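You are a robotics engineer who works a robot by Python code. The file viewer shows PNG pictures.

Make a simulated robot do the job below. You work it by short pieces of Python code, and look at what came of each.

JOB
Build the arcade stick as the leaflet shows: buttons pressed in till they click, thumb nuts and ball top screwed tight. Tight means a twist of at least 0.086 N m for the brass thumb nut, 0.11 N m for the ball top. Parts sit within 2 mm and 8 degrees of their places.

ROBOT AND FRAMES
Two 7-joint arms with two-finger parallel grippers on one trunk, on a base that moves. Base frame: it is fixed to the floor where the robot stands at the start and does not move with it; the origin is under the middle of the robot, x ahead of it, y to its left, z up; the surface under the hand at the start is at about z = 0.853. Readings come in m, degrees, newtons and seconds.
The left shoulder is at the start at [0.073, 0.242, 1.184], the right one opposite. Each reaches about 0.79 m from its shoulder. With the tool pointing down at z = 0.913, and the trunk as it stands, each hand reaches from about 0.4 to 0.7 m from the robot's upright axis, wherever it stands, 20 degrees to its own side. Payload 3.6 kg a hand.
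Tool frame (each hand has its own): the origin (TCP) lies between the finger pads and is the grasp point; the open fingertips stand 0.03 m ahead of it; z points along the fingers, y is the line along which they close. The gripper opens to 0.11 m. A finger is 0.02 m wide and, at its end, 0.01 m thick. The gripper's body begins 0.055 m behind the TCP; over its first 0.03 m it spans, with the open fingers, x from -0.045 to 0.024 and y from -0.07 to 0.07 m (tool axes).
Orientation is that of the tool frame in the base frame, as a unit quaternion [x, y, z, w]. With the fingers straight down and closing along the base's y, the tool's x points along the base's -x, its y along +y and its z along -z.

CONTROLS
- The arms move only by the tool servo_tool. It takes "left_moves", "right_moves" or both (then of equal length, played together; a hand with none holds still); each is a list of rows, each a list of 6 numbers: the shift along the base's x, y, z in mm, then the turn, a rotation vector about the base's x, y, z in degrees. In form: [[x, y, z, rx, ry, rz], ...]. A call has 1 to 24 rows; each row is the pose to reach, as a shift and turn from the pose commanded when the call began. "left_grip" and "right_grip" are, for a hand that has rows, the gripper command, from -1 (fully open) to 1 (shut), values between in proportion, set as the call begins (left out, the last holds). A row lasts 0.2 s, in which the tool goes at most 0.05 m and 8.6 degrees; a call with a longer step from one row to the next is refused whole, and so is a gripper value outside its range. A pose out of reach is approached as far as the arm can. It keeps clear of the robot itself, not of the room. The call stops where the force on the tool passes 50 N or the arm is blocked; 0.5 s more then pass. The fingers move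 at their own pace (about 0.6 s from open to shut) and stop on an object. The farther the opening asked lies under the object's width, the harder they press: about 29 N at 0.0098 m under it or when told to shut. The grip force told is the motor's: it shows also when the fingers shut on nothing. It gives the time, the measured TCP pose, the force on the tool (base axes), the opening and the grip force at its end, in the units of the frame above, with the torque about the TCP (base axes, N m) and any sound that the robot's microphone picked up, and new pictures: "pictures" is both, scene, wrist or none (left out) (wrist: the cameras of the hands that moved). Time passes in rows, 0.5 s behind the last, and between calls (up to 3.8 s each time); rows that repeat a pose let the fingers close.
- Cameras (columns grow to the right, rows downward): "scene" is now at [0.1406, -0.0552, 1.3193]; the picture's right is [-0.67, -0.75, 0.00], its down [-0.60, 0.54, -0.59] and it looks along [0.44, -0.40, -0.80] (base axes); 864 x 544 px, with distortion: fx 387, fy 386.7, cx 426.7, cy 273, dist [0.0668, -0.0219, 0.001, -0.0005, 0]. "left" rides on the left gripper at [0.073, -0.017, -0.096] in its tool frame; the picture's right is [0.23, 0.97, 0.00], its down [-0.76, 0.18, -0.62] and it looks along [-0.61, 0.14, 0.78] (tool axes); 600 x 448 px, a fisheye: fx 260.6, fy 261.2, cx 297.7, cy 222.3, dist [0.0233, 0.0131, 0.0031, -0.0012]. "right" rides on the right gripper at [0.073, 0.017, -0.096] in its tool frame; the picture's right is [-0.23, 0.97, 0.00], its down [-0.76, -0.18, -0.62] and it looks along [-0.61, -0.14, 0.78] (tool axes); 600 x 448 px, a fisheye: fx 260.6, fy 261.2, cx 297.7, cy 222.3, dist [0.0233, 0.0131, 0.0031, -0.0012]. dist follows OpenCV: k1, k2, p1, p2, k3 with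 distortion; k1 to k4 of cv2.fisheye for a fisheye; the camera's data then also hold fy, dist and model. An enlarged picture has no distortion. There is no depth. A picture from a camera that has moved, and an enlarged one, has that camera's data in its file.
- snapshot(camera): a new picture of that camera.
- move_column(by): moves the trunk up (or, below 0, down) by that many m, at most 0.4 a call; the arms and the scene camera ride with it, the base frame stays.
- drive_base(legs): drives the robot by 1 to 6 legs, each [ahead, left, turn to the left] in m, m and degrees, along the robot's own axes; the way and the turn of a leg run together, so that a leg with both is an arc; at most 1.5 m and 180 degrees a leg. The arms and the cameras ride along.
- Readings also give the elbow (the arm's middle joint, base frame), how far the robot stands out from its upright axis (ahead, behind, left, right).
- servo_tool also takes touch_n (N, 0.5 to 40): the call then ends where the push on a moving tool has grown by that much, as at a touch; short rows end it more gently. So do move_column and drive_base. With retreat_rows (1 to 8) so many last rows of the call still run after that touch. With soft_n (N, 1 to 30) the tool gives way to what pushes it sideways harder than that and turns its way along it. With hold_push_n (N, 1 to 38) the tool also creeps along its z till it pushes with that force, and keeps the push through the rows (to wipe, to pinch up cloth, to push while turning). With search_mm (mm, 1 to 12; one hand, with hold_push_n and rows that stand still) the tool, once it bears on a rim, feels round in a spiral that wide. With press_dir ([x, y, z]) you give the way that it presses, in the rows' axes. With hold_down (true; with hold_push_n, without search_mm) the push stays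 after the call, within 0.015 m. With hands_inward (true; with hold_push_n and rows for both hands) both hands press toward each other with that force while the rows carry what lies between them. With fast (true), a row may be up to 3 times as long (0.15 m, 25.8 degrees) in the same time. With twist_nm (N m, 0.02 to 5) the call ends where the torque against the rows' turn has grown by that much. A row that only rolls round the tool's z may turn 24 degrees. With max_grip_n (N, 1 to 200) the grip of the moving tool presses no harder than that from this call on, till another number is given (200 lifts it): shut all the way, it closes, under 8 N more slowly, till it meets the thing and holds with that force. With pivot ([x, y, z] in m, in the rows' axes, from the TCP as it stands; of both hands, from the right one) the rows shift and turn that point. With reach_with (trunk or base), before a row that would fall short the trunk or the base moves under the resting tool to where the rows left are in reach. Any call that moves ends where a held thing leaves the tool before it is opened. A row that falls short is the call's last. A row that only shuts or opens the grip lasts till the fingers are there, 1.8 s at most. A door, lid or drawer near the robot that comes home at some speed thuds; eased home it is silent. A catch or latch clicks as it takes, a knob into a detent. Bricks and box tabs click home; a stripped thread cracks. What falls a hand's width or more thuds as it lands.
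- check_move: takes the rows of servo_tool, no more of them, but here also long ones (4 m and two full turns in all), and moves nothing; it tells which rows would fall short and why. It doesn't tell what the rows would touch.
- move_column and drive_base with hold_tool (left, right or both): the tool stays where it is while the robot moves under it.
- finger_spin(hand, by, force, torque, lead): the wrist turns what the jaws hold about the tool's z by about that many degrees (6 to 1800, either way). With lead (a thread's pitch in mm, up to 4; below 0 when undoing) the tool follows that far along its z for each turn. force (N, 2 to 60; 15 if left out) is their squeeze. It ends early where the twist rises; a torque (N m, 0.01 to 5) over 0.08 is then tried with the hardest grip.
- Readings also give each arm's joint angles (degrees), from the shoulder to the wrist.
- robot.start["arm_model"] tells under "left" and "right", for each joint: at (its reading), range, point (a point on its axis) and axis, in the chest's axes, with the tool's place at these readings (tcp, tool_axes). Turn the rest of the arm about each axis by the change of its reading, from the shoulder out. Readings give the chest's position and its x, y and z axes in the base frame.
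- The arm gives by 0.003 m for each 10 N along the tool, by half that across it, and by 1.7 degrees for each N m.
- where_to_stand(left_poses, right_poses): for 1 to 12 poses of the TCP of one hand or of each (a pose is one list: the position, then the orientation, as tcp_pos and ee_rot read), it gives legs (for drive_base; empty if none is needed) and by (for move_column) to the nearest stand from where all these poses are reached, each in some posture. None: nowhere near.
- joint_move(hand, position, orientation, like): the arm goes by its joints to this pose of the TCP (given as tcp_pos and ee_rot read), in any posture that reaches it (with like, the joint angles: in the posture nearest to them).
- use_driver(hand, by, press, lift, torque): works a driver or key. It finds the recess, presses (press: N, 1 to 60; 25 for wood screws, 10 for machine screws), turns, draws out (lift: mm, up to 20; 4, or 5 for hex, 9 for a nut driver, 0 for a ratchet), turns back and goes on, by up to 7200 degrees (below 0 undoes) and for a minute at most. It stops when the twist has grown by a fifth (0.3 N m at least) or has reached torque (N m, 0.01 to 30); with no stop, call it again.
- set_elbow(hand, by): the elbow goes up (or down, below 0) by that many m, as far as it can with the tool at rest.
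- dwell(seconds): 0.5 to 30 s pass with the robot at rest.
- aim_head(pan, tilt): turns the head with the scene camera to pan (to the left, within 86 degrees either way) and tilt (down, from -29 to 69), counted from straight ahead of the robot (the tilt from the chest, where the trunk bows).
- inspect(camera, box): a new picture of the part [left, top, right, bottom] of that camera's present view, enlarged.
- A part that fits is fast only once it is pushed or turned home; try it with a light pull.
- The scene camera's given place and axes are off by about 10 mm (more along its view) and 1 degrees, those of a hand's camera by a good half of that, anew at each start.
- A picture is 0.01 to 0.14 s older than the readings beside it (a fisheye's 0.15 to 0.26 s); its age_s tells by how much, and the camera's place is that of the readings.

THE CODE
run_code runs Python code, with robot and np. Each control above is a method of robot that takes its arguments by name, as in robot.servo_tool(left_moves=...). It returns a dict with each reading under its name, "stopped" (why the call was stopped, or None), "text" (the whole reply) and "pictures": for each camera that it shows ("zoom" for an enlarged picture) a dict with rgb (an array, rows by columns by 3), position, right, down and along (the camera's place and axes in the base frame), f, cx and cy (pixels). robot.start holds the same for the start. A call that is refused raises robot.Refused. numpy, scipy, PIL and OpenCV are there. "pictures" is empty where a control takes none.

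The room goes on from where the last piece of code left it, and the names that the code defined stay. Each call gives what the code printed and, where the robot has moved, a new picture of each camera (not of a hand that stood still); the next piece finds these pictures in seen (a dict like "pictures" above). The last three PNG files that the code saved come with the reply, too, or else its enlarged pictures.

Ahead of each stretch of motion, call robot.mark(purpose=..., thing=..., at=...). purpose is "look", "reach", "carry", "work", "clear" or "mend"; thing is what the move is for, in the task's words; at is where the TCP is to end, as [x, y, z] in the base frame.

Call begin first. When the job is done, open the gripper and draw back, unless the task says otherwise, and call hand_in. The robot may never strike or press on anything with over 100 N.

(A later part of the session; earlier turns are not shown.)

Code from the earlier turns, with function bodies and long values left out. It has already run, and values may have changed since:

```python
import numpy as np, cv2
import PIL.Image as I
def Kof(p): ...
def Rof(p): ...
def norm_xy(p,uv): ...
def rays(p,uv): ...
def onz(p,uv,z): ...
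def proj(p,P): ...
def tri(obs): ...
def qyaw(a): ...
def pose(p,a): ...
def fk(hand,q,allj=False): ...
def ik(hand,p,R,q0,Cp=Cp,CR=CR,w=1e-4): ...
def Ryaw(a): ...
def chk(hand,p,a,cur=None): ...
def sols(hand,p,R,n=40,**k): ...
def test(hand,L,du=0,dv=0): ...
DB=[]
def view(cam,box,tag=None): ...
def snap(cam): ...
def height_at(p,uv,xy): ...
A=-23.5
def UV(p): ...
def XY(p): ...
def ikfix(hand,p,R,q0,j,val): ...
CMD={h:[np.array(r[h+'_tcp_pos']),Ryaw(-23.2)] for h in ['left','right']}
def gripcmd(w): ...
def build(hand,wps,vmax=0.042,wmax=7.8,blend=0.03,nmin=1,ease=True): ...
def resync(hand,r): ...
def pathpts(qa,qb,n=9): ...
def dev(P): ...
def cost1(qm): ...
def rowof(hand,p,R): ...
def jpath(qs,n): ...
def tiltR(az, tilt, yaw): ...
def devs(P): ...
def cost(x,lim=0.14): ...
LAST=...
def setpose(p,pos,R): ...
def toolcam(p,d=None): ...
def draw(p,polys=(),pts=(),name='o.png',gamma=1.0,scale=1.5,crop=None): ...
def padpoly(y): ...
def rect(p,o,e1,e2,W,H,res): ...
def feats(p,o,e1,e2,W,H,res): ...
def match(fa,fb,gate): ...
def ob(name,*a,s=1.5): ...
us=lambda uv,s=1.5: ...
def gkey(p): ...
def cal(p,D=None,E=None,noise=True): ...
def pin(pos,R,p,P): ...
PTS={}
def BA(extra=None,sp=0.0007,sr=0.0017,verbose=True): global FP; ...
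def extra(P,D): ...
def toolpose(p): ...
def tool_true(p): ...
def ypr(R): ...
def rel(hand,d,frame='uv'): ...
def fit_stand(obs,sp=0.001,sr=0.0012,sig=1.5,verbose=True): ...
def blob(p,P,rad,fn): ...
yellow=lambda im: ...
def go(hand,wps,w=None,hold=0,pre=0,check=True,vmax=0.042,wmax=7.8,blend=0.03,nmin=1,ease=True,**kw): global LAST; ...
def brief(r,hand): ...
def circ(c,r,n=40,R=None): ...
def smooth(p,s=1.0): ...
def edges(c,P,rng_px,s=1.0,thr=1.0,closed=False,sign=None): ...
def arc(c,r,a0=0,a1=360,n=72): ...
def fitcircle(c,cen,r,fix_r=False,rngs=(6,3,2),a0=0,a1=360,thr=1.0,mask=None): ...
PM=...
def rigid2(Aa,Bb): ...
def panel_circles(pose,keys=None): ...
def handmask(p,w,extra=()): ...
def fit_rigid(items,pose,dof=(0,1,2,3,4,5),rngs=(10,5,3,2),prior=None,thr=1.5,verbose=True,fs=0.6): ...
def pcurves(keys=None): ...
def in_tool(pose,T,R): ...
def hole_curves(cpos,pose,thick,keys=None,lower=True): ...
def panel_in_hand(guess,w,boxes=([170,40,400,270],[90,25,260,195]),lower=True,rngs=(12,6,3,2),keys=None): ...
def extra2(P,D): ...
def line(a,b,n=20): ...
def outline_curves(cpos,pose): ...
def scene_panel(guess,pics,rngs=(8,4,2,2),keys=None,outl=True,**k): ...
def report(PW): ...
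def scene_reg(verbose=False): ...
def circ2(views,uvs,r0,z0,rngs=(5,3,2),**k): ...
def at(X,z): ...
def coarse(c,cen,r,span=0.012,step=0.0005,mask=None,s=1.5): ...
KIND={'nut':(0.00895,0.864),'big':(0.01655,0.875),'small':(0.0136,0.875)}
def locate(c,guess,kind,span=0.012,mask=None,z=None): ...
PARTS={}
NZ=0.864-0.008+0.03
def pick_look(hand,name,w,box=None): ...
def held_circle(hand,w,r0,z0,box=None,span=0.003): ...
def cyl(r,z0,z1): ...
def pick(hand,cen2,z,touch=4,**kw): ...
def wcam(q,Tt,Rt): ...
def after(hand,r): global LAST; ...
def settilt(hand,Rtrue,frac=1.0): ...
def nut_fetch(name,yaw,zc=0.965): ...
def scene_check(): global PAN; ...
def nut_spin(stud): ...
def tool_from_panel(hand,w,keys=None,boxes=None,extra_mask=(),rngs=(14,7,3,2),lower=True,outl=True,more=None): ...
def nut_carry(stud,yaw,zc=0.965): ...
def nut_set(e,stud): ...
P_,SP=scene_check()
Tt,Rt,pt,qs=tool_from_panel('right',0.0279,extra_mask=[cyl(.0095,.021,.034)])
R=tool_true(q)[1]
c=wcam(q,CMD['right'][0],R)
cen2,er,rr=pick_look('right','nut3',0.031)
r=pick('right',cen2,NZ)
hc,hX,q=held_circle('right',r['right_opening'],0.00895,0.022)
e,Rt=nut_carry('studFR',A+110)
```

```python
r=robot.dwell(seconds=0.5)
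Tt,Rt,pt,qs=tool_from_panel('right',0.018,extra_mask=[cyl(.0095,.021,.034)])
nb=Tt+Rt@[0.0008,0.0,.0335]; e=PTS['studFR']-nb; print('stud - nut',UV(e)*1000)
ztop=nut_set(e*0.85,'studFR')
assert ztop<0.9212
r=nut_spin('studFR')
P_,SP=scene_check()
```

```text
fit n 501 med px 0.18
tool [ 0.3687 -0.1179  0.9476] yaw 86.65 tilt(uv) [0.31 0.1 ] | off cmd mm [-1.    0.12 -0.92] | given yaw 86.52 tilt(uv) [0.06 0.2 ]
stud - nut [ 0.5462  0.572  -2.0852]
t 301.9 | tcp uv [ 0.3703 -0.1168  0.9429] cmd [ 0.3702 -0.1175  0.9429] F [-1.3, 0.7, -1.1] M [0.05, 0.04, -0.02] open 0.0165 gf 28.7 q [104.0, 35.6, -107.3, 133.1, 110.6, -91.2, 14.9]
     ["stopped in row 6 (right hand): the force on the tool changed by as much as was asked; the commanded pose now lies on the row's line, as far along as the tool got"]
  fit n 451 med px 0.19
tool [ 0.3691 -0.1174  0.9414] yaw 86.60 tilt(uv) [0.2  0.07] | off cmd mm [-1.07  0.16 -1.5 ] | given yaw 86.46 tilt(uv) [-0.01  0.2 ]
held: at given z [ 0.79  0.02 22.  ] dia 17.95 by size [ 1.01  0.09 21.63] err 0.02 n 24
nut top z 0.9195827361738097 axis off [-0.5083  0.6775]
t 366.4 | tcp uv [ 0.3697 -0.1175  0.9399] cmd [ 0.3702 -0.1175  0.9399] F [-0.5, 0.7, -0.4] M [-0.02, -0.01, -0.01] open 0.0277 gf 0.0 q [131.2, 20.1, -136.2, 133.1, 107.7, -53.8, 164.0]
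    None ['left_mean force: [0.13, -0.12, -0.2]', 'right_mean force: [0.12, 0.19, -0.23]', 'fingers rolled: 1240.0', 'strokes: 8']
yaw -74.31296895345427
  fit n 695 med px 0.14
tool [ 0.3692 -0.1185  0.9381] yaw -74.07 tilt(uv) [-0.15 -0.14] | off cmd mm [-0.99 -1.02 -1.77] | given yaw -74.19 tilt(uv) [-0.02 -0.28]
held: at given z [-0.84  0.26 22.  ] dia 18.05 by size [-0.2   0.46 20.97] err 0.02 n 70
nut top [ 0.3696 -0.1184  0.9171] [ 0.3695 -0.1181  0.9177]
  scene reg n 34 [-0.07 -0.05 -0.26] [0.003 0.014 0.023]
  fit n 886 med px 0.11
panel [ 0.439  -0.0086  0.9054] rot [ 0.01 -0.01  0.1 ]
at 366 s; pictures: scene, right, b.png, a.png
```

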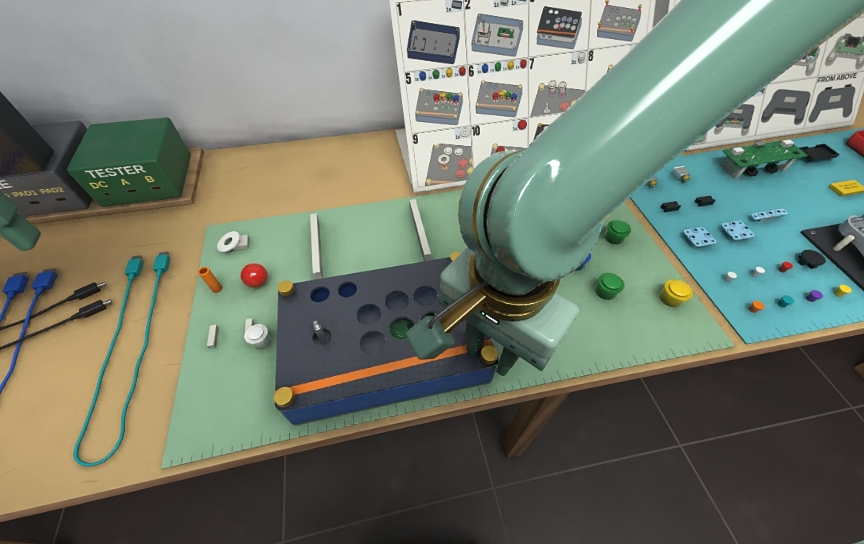

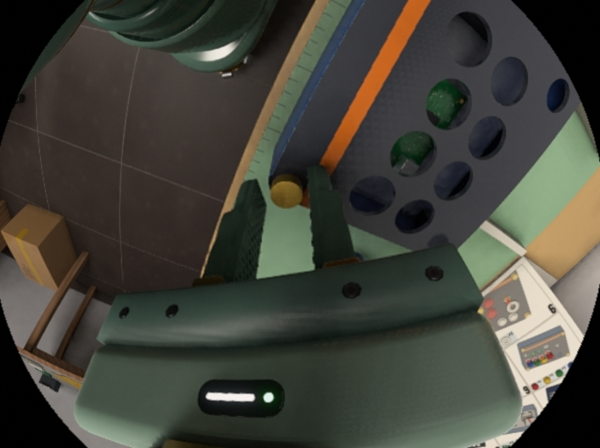

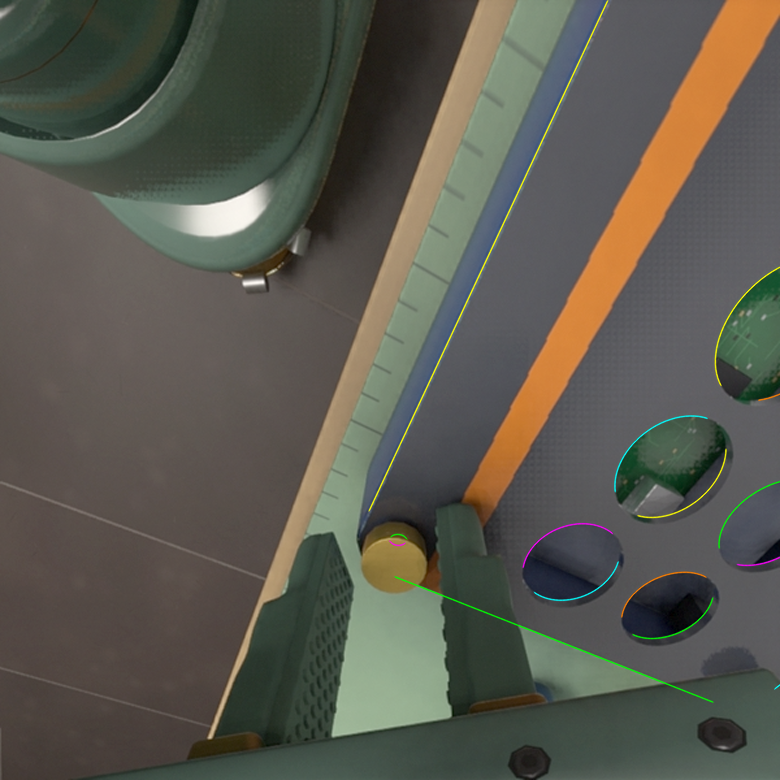

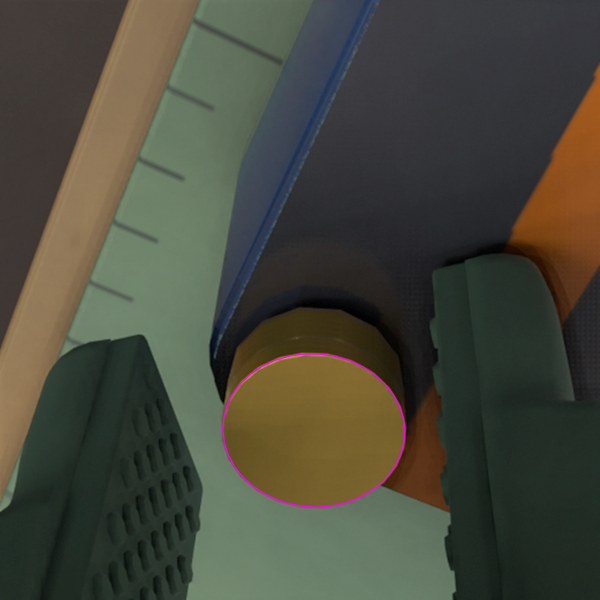

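```python
r=robot.finger_spin(hand='right',by=400,torque=0.14,lead=0.8)
yaw=after('right',r)
Tt,Rt,pt,qs=tool_from_panel('right',r['right_opening'],extra_mask=[cyl(.0095,.021,.034)])
hc,hX,q=held_circle('right',r['right_opening'],0.00895,0.022)
print('nut top',UV(Tt+Rt@hX),UV(height_at(wcam(q,Tt,Rt),proj(toolcam(q),hc),PTS['studFR'])))
P_,SP=scene_check()
```

```text
t 396.4 | tcp uv [ 0.3695 -0.1163  0.939 ] cmd [ 0.3702 -0.1175  0.939 ] F [-0.9, 1.1, 0.5] M [0.0, -0.02, 0.01] open 0.0281 gf 0.1 q [117.5, 29.9, -122.0, 132.9, 108.0, -74.2, 16.0]
     ['left_mean force: [-0.1, -0.02, 0.04]', 'right_mean force: [-0.21, 0.28, 0.44]', 'fingers rolled: 200.0', 'strokes: 4', 'stopped: the twist at the wrist rose to the torque asked for']
yaw 80.5938111299873
  fit n 331 med px 0.17
tool [ 0.37   -0.1172  0.9364] yaw 80.73 tilt(uv) [ 0.43 -0.31] | off cmd mm [-0.12  0.32 -2.57] | given yaw 80.55 tilt(uv) [ 0.09 -0.31]
held: at given z [-0.89  0.16 22.  ] dia 18.26 by size [ 0.61  0.63 19.59] err 0.02 n 65
nut top [ 0.3697 -0.118   0.9168] [ 0.3697 -0.118   0.9168]
  scene reg n 34 [-0.04  0.   -0.33] [0.002 0.016 0.023]
  fit n 975 med px 0.11
panel [ 0.439  -0.0086  0.9055] rot [ 0.01 -0.01  0.11]
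at 396 s; pictures: scene, right, b.png
```

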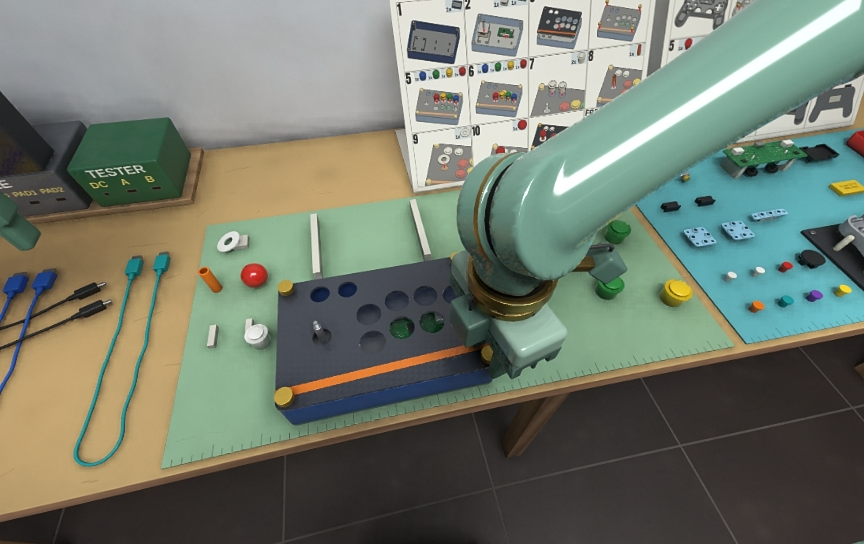

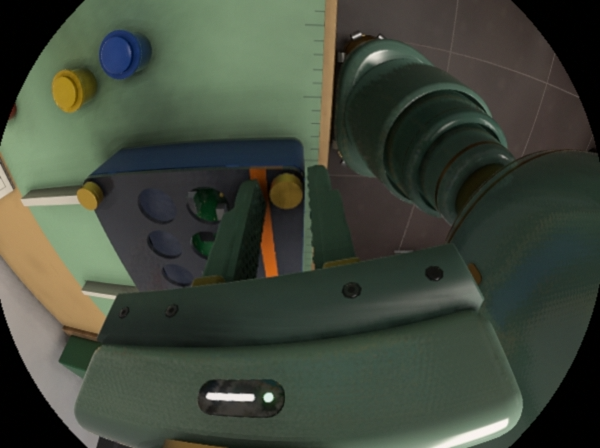

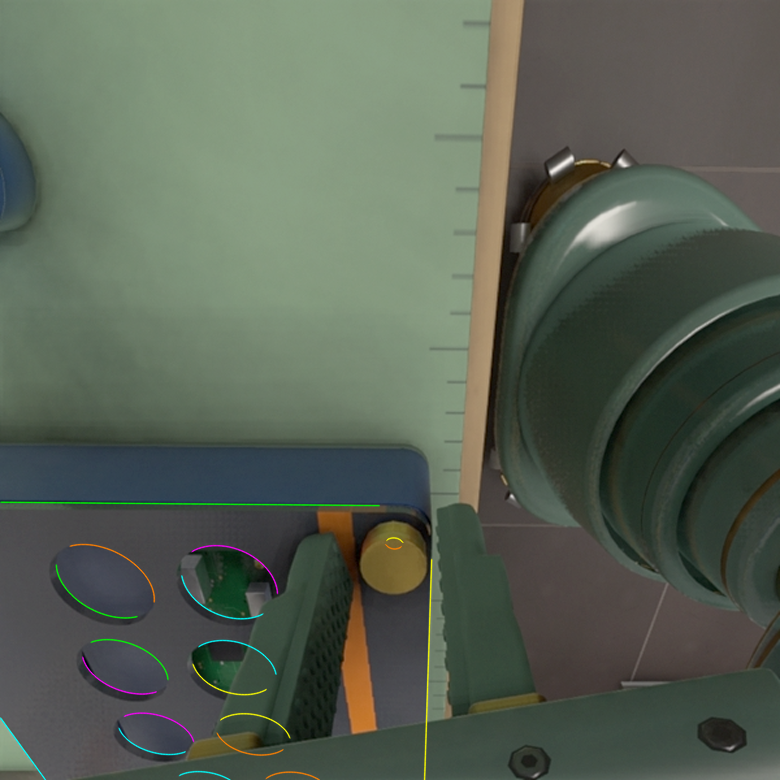

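```python
PAN=P_; settilt('right',Rt,0.8)
ORDER=[('bB','blue1'),('gB','green2'),('yB','yel1'),('rB','red1'),('bF','blue2'),('gF','green1'),('yF','yel2'),('rF','red2'),('w2','white2'),('w1','white1')]
def clearance(hole,placed,psi):
    ex=np.array([-np.cos(np.radians(psi)),-np.sin(np.radians(psi))]);ey=np.array([-np.sin(np.radians(psi)),np.cos(np.radians(psi))])
    y0=0.0127 if hole[0]!='w' else 0.0097; best=1
    for c,rad in [(PM[k],0.01655 if k[0]!='w' else 0.0136) for k in placed]+[(PM[k],0.009) for k in ['FL','FR','BL','BR']]+[(PM['stick'],0.005)]:
        d=c-PM[hole]; x,y=abs(d@ex),abs(d@ey); best=min(best,np.hypot(max(x-0.01,0),max(y-(y0+0.0125),y0-y,0))-rad)
    return best*1000
pl=[]
for h_,n_ in ORDER:
    print(h_,[(a,round(clearance(h_,pl,a),1)) for a in range(0,180,15)]); pl.append(h_)
FZ=0.875+0.03
def btn_reach(hand,name,yaw,zc=0.965):
    cen,kind=PARTS[name]; w=0.0288 if kind=='big' else 0.0228
    robot.mark(purpose='reach',thing=name.rstrip('12').replace('yel','yellow')+' button',at=at(cen,FZ).tolist())
    p0=CMD[hand][0]
    r=go(hand,[(at(p0,zc),None),(at(cen,zc),yaw),(at(cen,FZ+0.018),yaw)],w=w,blend=0.025,hold=1)
    cen2,er,rr=pick_look(hand,name,w); print(ypr(tool_true(DB[-1])[1]))
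    return cen2,er,rr
cen2,er,rr=btn_reach('right','blue1',A+90)
```

```text
bB [(0, np.float64(30.0)), (15, np.float64(24.5)), (30, np.float64(18.8)), (45, np.float64(15.5)), (60, np.float64(15.8)), (75, np.float64(17.0)), (90, np.float64(15.3)), (105, np.float64(16.1)), (120, np.float64(20.2)), (135, np.float64(26.3)), (150, np.float64(31.0)), (165, np.float64(33.6))]
gB [(0, np.float64(-5.8)), (15, np.float64(-7.0)), (30, np.float64(-3.0)), (45, np.float64(3.1)), (60, np.float64(7.6)), (75, np.float64(11.3)), (90, np.float64(10.3)), (105, np.float64(6.7)), (120, np.float64(1.6)), (135, np.float64(-4.5)), (150, np.float64(-7.1)), (165, np.float64(-5.4))]
yB [(0, np.float64(-5.7)), (15, np.float64(-7.0)), (30, np.float64(-6.6)), (45, np.float64(-1.1)), (60, np.float64(4.6)), (75, np.float64(8.5)), (90, np.float64(12.4)), (105, np.float64(8.5)), (120, np.float64(4.6)), (135, np.float64(-1.1)), (150, np.float64(-6.6)), (165, np.float64(-7.0))]
rB [(0, np.float64(-5.6)), (15, np.float64(-3.9)), (30, np.float64(-4.6)), (45, np.float64(-5.4)), (60, np.float64(-1.0)), (75, np.float64(5.1)), (90, np.float64(9.5)), (105, np.float64(13.2)), (120, np.float64(11.1)), (135, np.float64(7.4)), (150, np.float64(1.8)), (165, np.float64(-3.9))]
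bF [(0, np.float64(14.2)), (15, np.float64(10.3)), (30, np.float64(6.4)), (45, np.float64(0.4)), (60, np.float64(-4.7)), (75, np.float64(-5.0)), (90, np.float64(-3.7)), (105, np.float64(-5.0)), (120, np.float64(-4.7)), (135, np.float64(0.4)), (150, np.float64(6.4)), (165, np.float64(10.3))]
gF [(0, np.float64(-5.8)), (15, np.float64(-7.0)), (30, np.float64(-3.0)), (45, np.float64(0.4)), (60, np.float64(-4.7)), (75, np.float64(-5.0)), (90, np.float64(-3.7)), (105, np.float64(-5.0)), (120, np.float64(-4.7)), (135, np.float64(-4.5)), (150, np.float64(-7.1)), (165, np.float64(-5.4))]
yF [(0, np.float64(-5.7)), (15, np.float64(-7.0)), (30, np.float64(-6.6)), (45, np.float64(-1.1)), (60, np.float64(-4.7)), (75, np.float64(-5.0)), (90, np.float64(-3.7)), (105, np.float64(-5.0)), (120, np.float64(-4.7)), (135, np.float64(-1.1)), (150, np.float64(-6.6)), (165, np.float64(-7.0))]
rF [(0, np.float64(-5.6)), (15, np.float64(-3.9)), (30, np.float64(-4.6)), (45, np.float64(-5.4)), (60, np.float64(-4.7)), (75, np.float64(-5.0)), (90, np.float64(-3.8)), (105, np.float64(-5.0)), (120, np.float64(-4.7)), (135, np.float64(0.4)), (150, np.float64(1.8)), (165, np.float64(-3.9))]
w2 [(0, np.float64(15.4)), (15, np.float64(19.7)), (30, np.float64(21.6)), (45, np.float64(18.7)), (60, np.float64(13.7)), (75, np.float64(8.9)), (90, np.float64(6.6)), (105, np.float64(7.5)), (120, np.float64(8.6)), (135, np.float64(6.9)), (150, np.float64(7.0)), (165, np.float64(10.2))]
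w1 [(0, np.float64(-1.8)), (15, np.float64(-3.0)), (30, np.float64(-3.5)), (45, np.float64(0.6)), (60, np.float64(5.8)), (75, np.float64(9.3)), (90, np.float64(12.3)), (105, np.float64(9.3)), (120, np.float64(5.8)), (135, np.float64(0.6)), (150, np.float64(-3.5)), (165, np.float64(-3.0))]
t 398.1 | tcp uv [ 0.4801 -0.2043  0.9218] cmd [ 0.4807 -0.2028  0.923 ] F [0.3, -0.9, 0.1] M [0.01, 0.03, -0.01] open 0.0281 gf 0.1 q [114.1, 42.6, -123.7, 113.1, 113.6, -76.0, -2.1]
blue1 seen rel. to aim (uv mm) [-0.92 -1.55] dia 33.19 err 0.07 n 52 z by size 0.42 mm
yaw 66.72 tilt(uv) [-0.16  0.17]
at 398 s; pictures: scene, right, a.png
```

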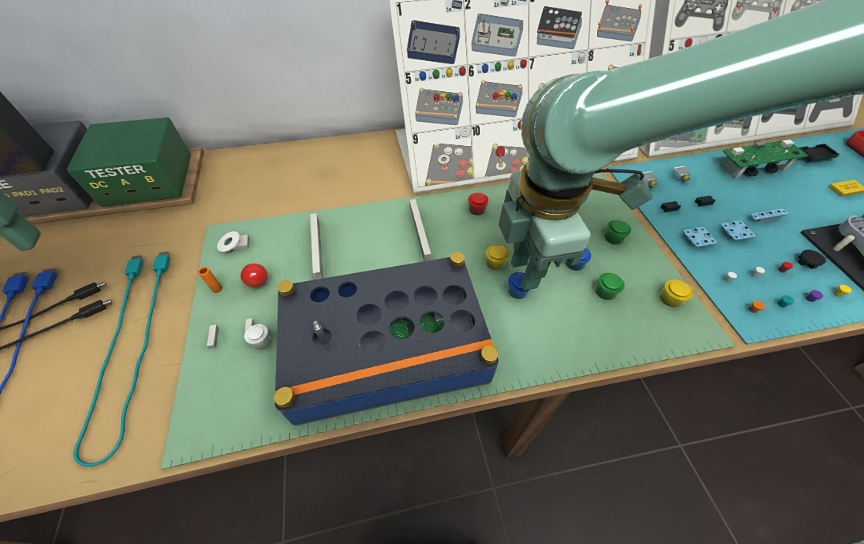

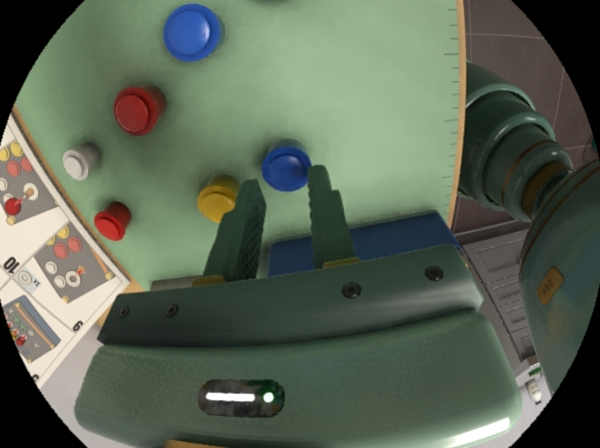

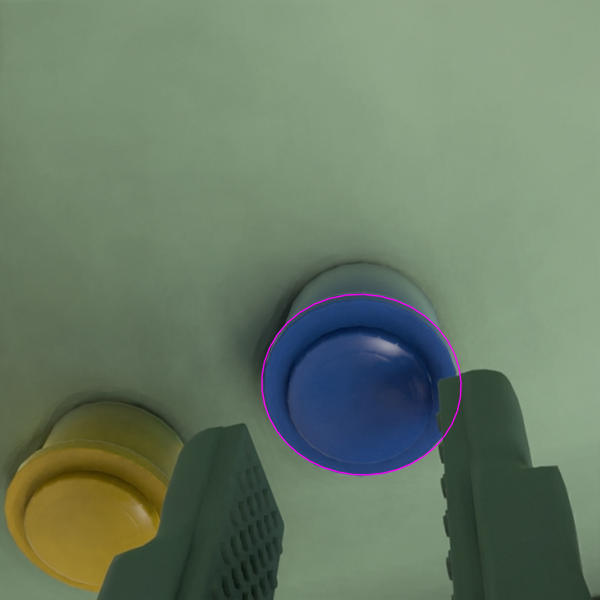

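```python
def btn_curves(cpos,cen,Rm,kind,which=('topfar','botnear')):
    rf=KIND[kind][0]; d=Rm.T@(cpos-cen); az=np.degrees(np.arctan2(d[1],d[0])); out=[]
    if 'topfar' in which: out.append(arc([0,0,0],rf,az+95,az+265,50))
    if 'botnear' in which: out.append(arc([0,0,-0.003],rf,az-70,az+70,40))
    if 'topnear' in which: out.append(arc([0,0,0],rf,az-70,az+70,40))
    return out
q=view('right',[245,125,335,215]); R=tool_true(q)[1]; c=wcam(q,CMD['right'][0],R)
cv_=btn_curves(c['position'],cen2,np.eye(3),'big')
t,_=fit_rigid([(c,handmask(q,0.028),cv_)],(cen2,np.eye(3)),dof=(0,1),rngs=(12,5,2),thr=0.8); print(UV(t-CMD['right'][0])*1000)
draw(c,[circ(t,.01655),arc(t-[0,0,.003],.01655,A-90-70,A-90+70),circ(t+[0,0,.0036],.0127),arc(t-[0,0,.0225],.0140,A-90-70,A-90+70)],name='a.png',gamma=0.6)
draw(c,[],name='b.png',gamma=0.6)
```

```text
fit n 59 med px 0.47
[ -0.9041  -1.4792 -48.    ]
at 398 s; pictures: a.png, b.png
```

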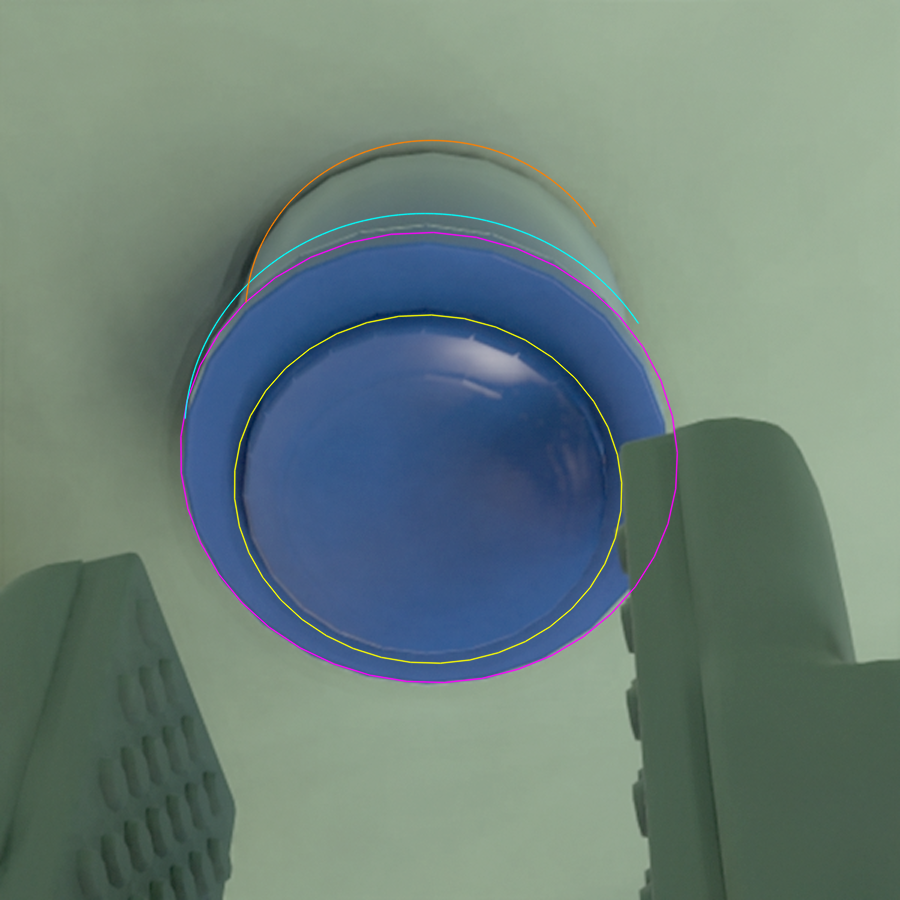

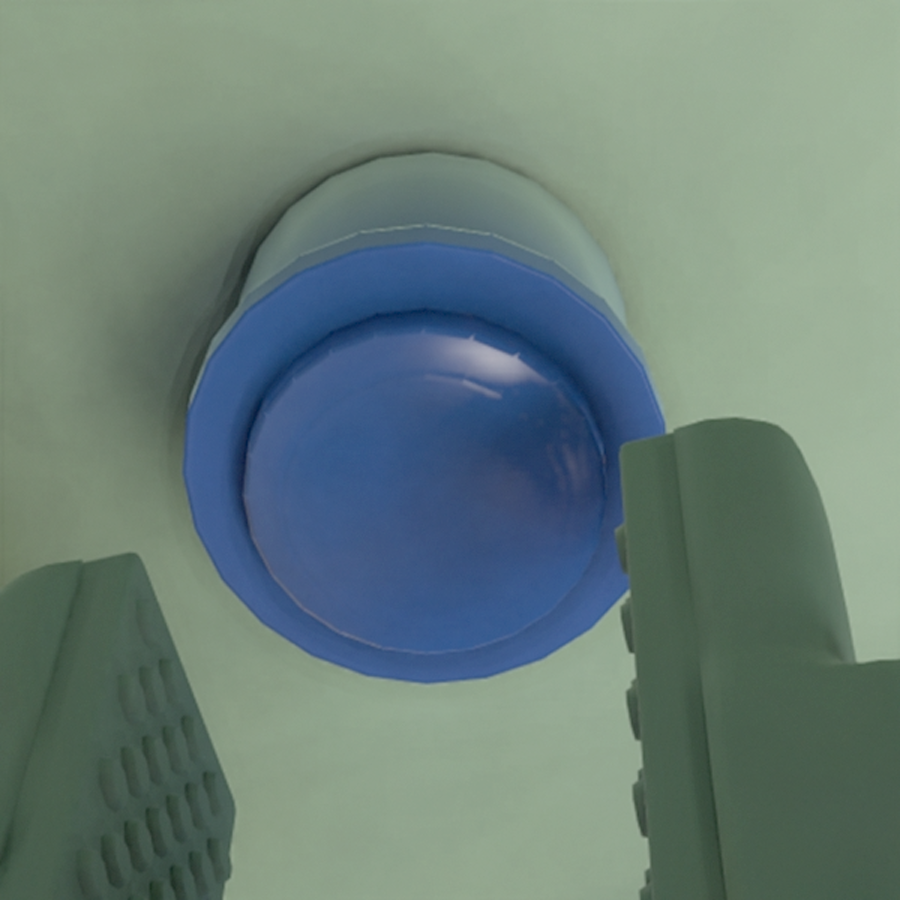

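```python
KIND['big']=(0.01642,0.875);KIND['small']=(0.01345,0.875)
def score(c,curves,offs,mask=None,s=1.2):
    im=smooth(c,s); gy_,gx_=np.gradient(im,axis=(0,1)); pos,Rc=c['position'],Rof(c); h,w=im.shape[:2]; tot=0;N=0
    for P in curves:
        uv0=pin(pos,Rc,c,P); t=np.gradient(uv0,axis=0); t/=np.linalg.norm(t,axis=1)[:,None]; n=np.c_[t[:,1],-t[:,0]]
        keep=np.ones(len(P),bool)
        if mask is not None:
            u0=np.clip(np.round(uv0).astype(int),0,[w-1,h-1]); keep=cv2.erode(mask,np.ones((9,9)))[u0[:,1],u0[:,0]]>0
        if not keep.any(): continue
        uv=np.round(pin(pos,Rc,c,P[keep][None]+offs[:,None])).astype(int); x=np.clip(uv[...,0],0,w-1);y=np.clip(uv[...,1],0,h-1)
        d=np.linalg.norm(gx_[y,x]*n[keep][None,:,0,None]+gy_[y,x]*n[keep][None,:,1,None],axis=2)
        tot=tot+np.sqrt(np.minimum(d,6)).sum(1);N+=keep.sum()
    return tot/N
def btn_model(cpos,cen,kind,up=1):
    rf=KIND[kind][0]; d=cpos-cen; az=np.degrees(np.arctan2(d[1],d[0]))
    return [arc([0,0,0],rf,az+85,az+275,50),arc([0,0,0],rf,az-75,az+75,40),arc([0,0,-0.0025*up],rf,az-55,az+55,24)]
def btn_fit(c,guess,kind,mask,span=0.004,zspan=0.004,up=1,fixz=False):
    cv_=btn_model(c['position'],guess,kind,up); ray=(guess-c['position'])/abs((guess-c['position'])[2]); cen=np.array(guess)
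    for sp,stp,zs,zst in [(span,0.0004,zspan,0.002),(0.0006,0.00012,min(zspan,0.0015),0.0005)]:
        g=np.arange(-sp,sp+1e-9,stp); gz=np.array([0.]) if fixz else np.arange(-zs,zs+1e-9,zst)
        offs=np.array([[x,y,0]+ray*z for x in g for y in g for z in gz]); sc=score(c,[C+cen for C in cv_],offs,mask,s=2.0 if sp>0.001 else 1.0); cen=cen+offs[sc.argmax()]
    t,_=fit_rigid([(c,mask,cv_[:2])],(cen,np.eye(3)),dof=(0,1) if fixz else (0,1,2),rngs=(3,2),thr=0.6,verbose=False)
    return t,sc.max(),[C+t for C in cv_]
t,sc,cv_=btn_fit(c,cen2,'big',handmask(q,0.028)); print(UV(t-CMD['right'][0])*1000,t[2],sc)
draw(c,cv_,name='a.png',gamma=0.6,scale=1.2)
for k,box in [('blue2',[155,0,235,75]),('red2',[100,72,180,152])]:
    q2=view('right',box);c2=wcam(q2,CMD['right'][0],R); t2,sc,cv_=btn_fit(c2,PARTS[k][0],'big',None); print(k,UV(t2-PARTS[k][0])*1000,sc)
draw(c2,cv_,name='b.png',gamma=0.6,scale=1.2)
```

```text
[ -0.3606  -0.2568 -49.8839] 0.8731161111215088 2.4477770122297557
blue2 [-0.3604  0.5812 -2.5264] 2.449489742783178
red2 [-0.8497  0.0738 -2.5016] 2.4479295202617095
at 398 s; pictures: a.png, b.png
```

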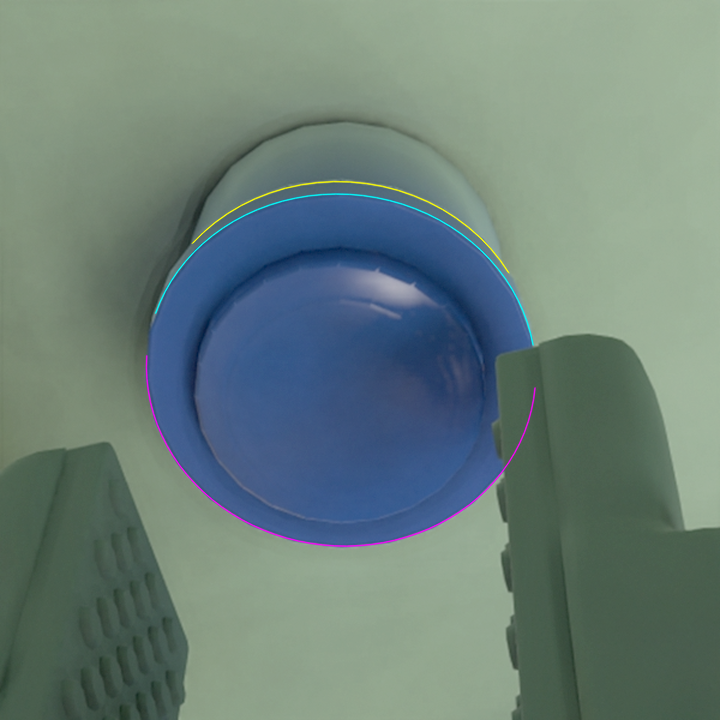

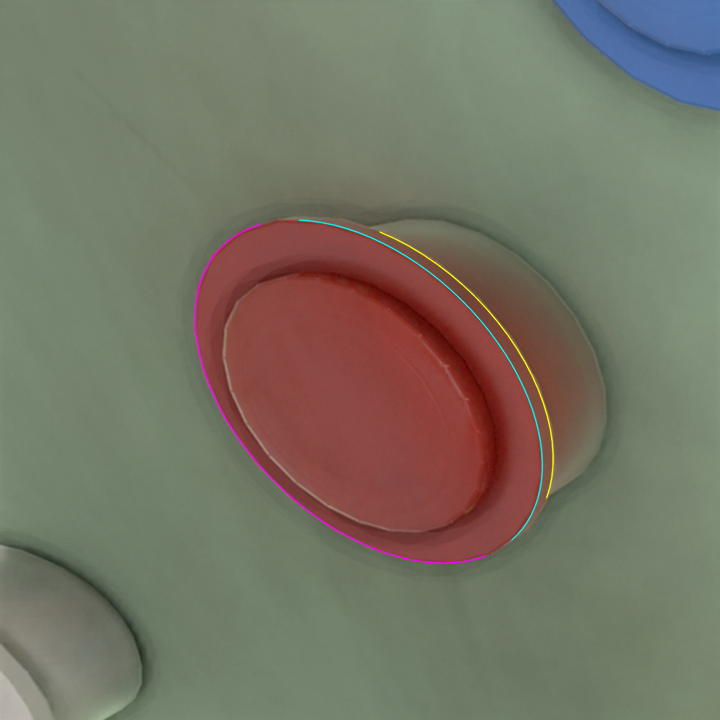

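```python
BOX={'right':[235,120,345,230],'left':[245,130,355,240]}
def btn_look(hand,name):
    cen,kind=PARTS[name]; q=view(hand,BOX[hand]); R=tool_true(q)[1]; T=CMD[hand][0]; c=wcam(q,T,R)
    t,sc,cv_=btn_fit(c,cen,kind,handmask(q,LAST[hand+'_opening']),span=0.005)
    draw(c,cv_,name='a.png',gamma=0.6,scale=1); d=t-T; print(name,'rel. to aim uvz mm',np.round(UV(d)*1000,2),'score',round(sc,2),ypr(R)); return d,sc
def btn_pick(hand,name,d):
    kind=PARTS[name][1]; p0=CMD[hand][0]
    r=go(hand,[(p0+[d[0],d[1],-0.006],None),(p0+[d[0],d[1],d[2]+0.03-0.003],None)],touch_n=4,vmax=0.005,blend=0.001,ease=False)
    if not r['stopped']: CMD[hand][0][2]=CMD[hand][0][2]
    r=go(hand,[(CMD[hand][0],None)],w=0.0)
    return held_btn(hand,kind)
def held_btn(hand,kind):
    q=view(hand,BOX[hand]); tc=toolcam(q)
    t,sc,cv_=btn_fit(tc,np.array([0,0,0.03]),kind,handmask(q,LAST[hand+'_opening']),span=0.003,zspan=0.002,up=-1)
    ray=(t-tc['position'])/(t-tc['position'])[2]; t30=t+ray*(0.0302-t[2])
    print('held button: by size',np.round(t*1000,2),'at tips',np.round(t30*1000,2),'score',round(sc,2)); draw(tc,cv_,name='c.png',gamma=0.6,scale=1); return t,t30
d,sc=btn_look('right','blue1')
t,t30=btn_pick('right','blue1',d)
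```

```text
blue1 rel. to aim uvz mm [ -0.41  -0.31 -49.68] score 2.44 yaw 66.72 tilt(uv) [-0.16  0.17]
t 399.7 | tcp uv [ 0.4798 -0.2037  0.9052] cmd [ 0.4803 -0.2031  0.9052] F [-0.5, 0.1, 2.0] M [-0.04, 0.05, -0.01] open 0.0281 gf 0.0 q [111.7, 42.0, -123.9, 112.2, 110.9, -74.4, -1.9]
     ["stopped in row 5 (right hand): the force on the tool changed by as much as was asked; the commanded pose now lies on the row's line, as far along as the tool got"]
t 400.3 | tcp uv [ 0.4799 -0.2035  0.9055] cmd [ 0.4803 -0.2031  0.9052] F [0.6, -1.1, 2.7] M [-0.06, 0.01, -0.01] open 0.0233 gf 29.2 q [111.8, 42.0, -123.9, 112.4, 110.8, -74.4, -1.7]
    None ['left_mean force: [0.14, 0.57, -0.05]', 'right_mean force: [0.45, -0.53, 2.08]']
held button: by size [ 0.96  0.43 28.78] at tips [ 0.14  0.17 30.2 ] score 2.41
at 400 s; pictures: scene, right, a.png, c.png
```

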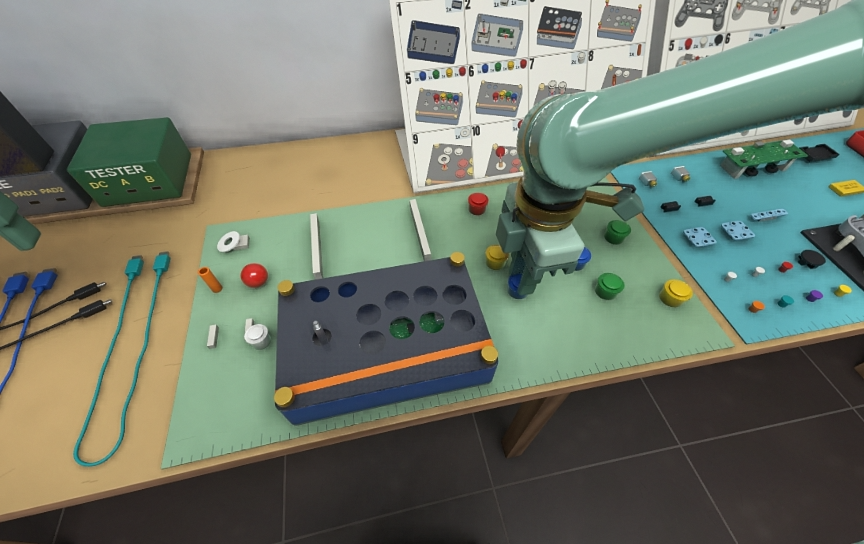

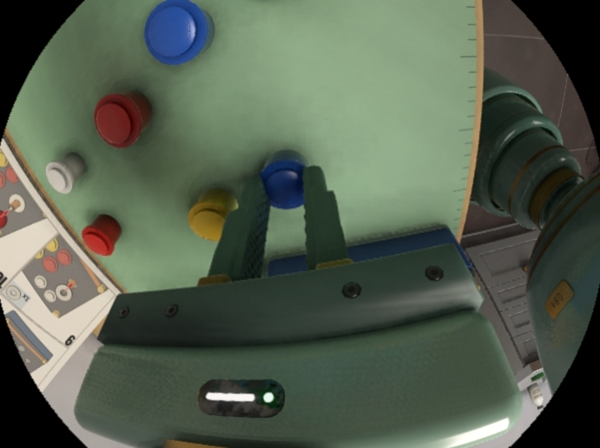

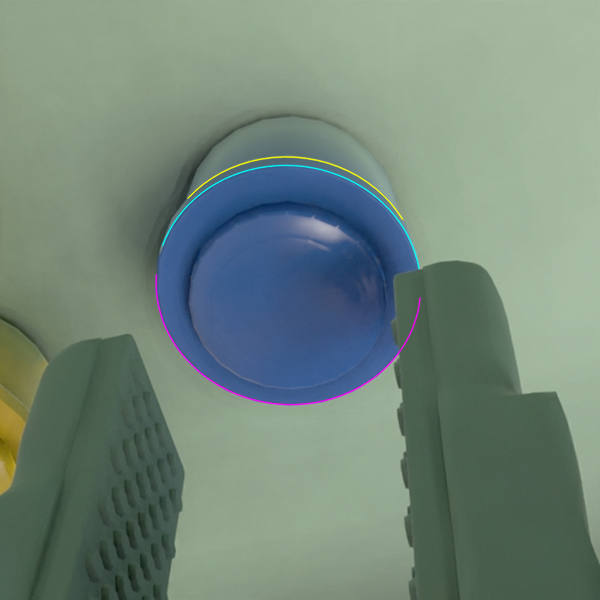

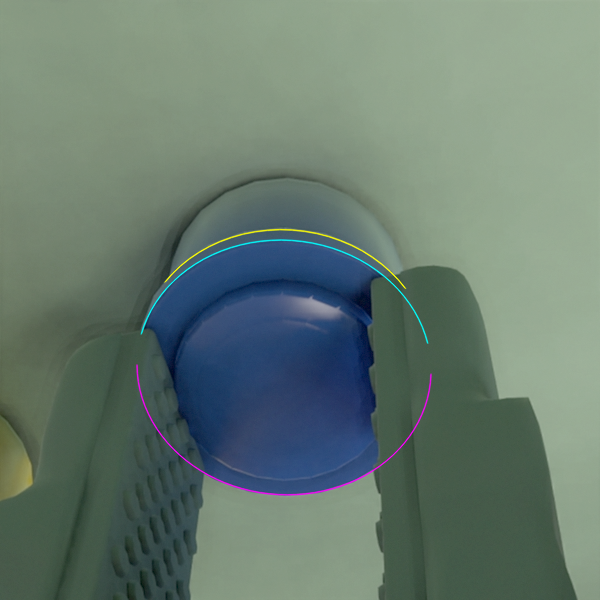

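```python
PLACED={}
def holeW(k): return PAN[0]+PAN[1]@np.r_[PM[k],0]
def more_curves(cpos,g):
    out=[]; cl=g[1].T@(cpos-g[0])
    for k,(kind,off) in PLACED.items():
        c0=np.r_[PM[k],0.0025]+off; d=cl-c0; az=np.degrees(np.arctan2(d[1],d[0])); rf=KIND[kind][0]
        out.append(arc(c0,rf,az-110,az+110,40))
    for k in ['FL','FR','BL','BR']:
        c0=PAN[1].T@(at(PTS['stud'+k],0.9172)-PAN[0]); out.append(arc(c0,0.00895,n=30))
    return out
def panel_pose_btn(hand,kind):
    keys=[k for k in PM if not k.isupper() and k not in PLACED]
    rf=KIND[kind][0]
    return tool_from_panel(hand,LAST[hand+'_opening'],keys=keys,extra_mask=[cyl(rf+.0007,.025,.032),cyl(rf-.0012,.03,.0515)],more=more_curves,rngs=(12,6,3,2))
def btn_carry(hand,name,hole,yaw,t,zc=0.979):
    kind=PARTS[name][1]; hw=holeW(hole); R=Ryaw(yaw); tp=hw-R@[t[0],t[1],0]
    robot.mark(purpose='carry',thing=name.rstrip('12').replace('yel','yellow')+' button',at=at(hw,0.938).tolist())
    p0=CMD[hand][0]
    r=go(hand,[(at(p0,zc),None),(at(tp,zc),yaw),(at(tp,0.9595),yaw)],blend=0.015,hold=1)
    assert not r['stopped']
    return btn_align(hand,kind,hole)
def btn_align(hand,kind,hole):
    Tt,Rt,pt,qs=panel_pose_btn(hand,kind); t,t30=held_btn(hand,kind)
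    bot=Tt+Rt@(t+[0,0,0.022]); e=holeW(hole)-bot; print('hole - button bottom uvz mm',np.round(UV(e)*1000,2))
    return e,t,Tt,Rt
e,t,Tt,Rt=btn_carry('right','blue1','bB',A+90,t)
```

```text
t 402.2 | tcp uv [ 0.4598 -0.102   0.9601] cmd [ 0.4596 -0.1016  0.9595] F [0.2, 0.6, -0.6] M [0.04, 0.04, -0.01] open 0.0233 gf 28.3 q [118.5, 26.5, -119.8, 113.5, 120.7, -75.9, 11.5]
  fit n 430 med px 0.28
tool [ 0.4592 -0.1017  0.9587] yaw 66.95 tilt(uv) [ 0.07 -0.15] | off cmd mm [-0.36 -0.05 -0.81] | given yaw 66.85 tilt(uv) [0.07 0.15]
held button: by size [ 0.98  0.41 28.75] at tips [ 0.15  0.14 30.2 ] score 2.36
hole - button bottom uvz mm [ 0.26  0.21 -2.48]
at 402 s; pictures: scene, right, b.png, c.png
```

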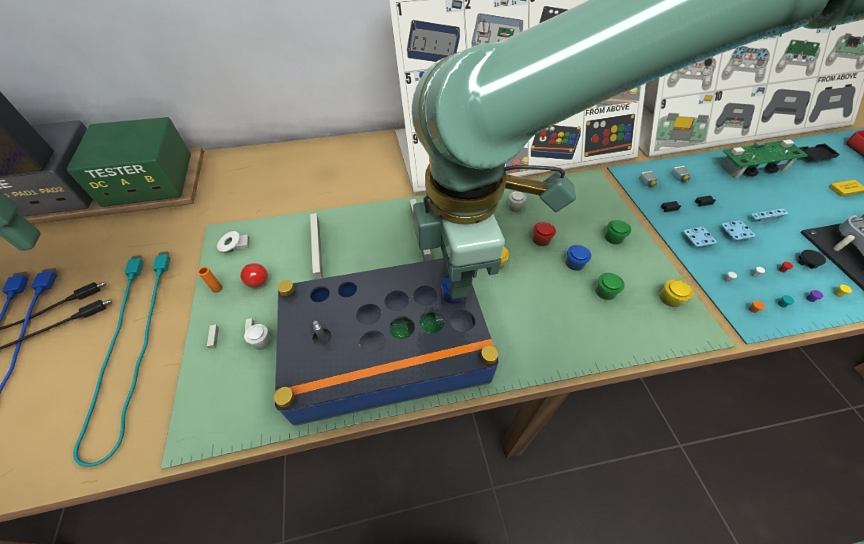

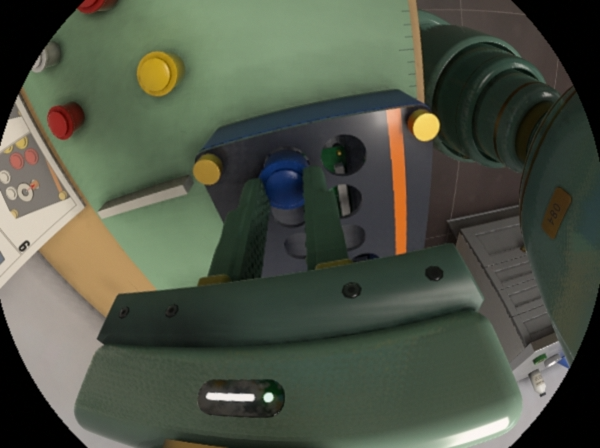

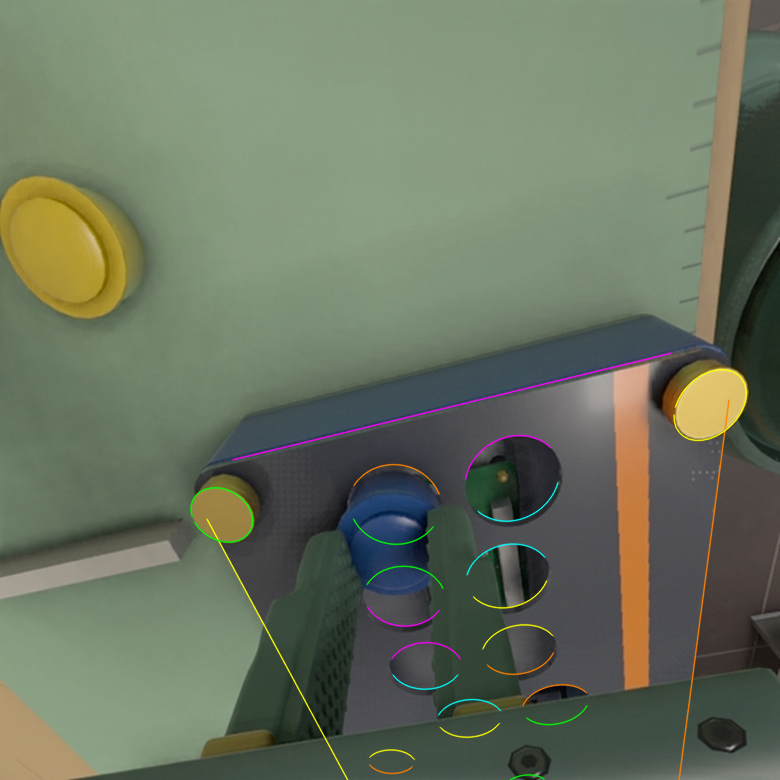

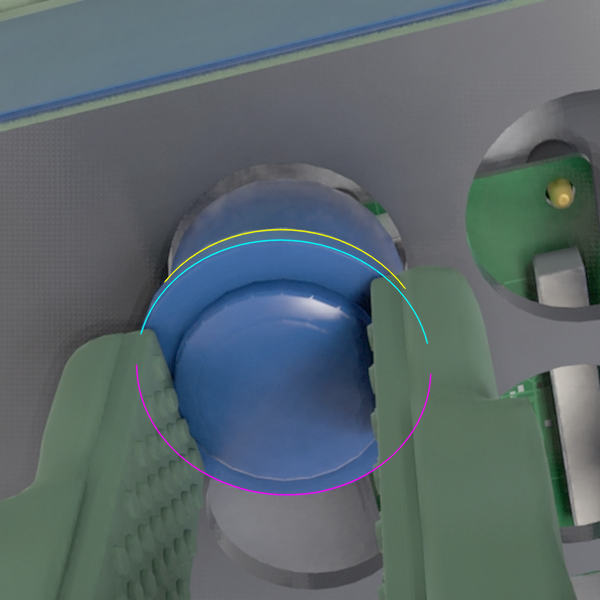

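```python
p0=CMD['right'][0]; z_home=p0[2]+e[2]-0.0195; print('home',z_home)
robot.mark(purpose='work',thing='blue button',at=at(holeW('bB'),z_home).tolist())
tp=p0+[e[0],e[1],0]
r=go('right',[(tp+[0,0,-0.001],None),(at(tp,z_home-0.003),None)],vmax=0.003,blend=0.0005,touch_n=6)
Tt,Rt,pt,qs=panel_pose_btn('right','big'); t,t30=held_btn('right','big'); print('flange top above seat mm',((Tt+Rt@t)[2]-PAN[0][2]-0.0025)*1000)
```

```text
home 0.9375201552912296
t 404.6 | tcp uv [ 0.46   -0.1038  0.9402] cmd [ 0.4598 -0.1014  0.9402] F [-3.0, 0.0, -3.2] M [-0.04, 0.06, 0.01] open 0.0233 gf 29.0 q [115.8, 26.1, -120.7, 112.9, 117.5, -74.5, 11.8]
     ['heard: snap', "stopped in row 9 (right hand): the force on the tool changed by as much as was asked; the commanded pose now lies on the row's line, as far along as the tool got"]
  fit n 354 med px 0.28
tool [ 0.4591 -0.1027  0.9392] yaw 66.96 tilt(uv) [ 0.04 -0.09] | off cmd mm [-0.69 -1.28 -0.95] | given yaw 66.74 tilt(uv) [-0.12  0.  ]
held button: by size [ 0.97  0.45 28.59] at tips [ 0.04  0.16 30.2 ] score 2.44
flange top above seat mm 2.678857667697323
at 405 s; pictures: scene, right, b.png, c.png
```

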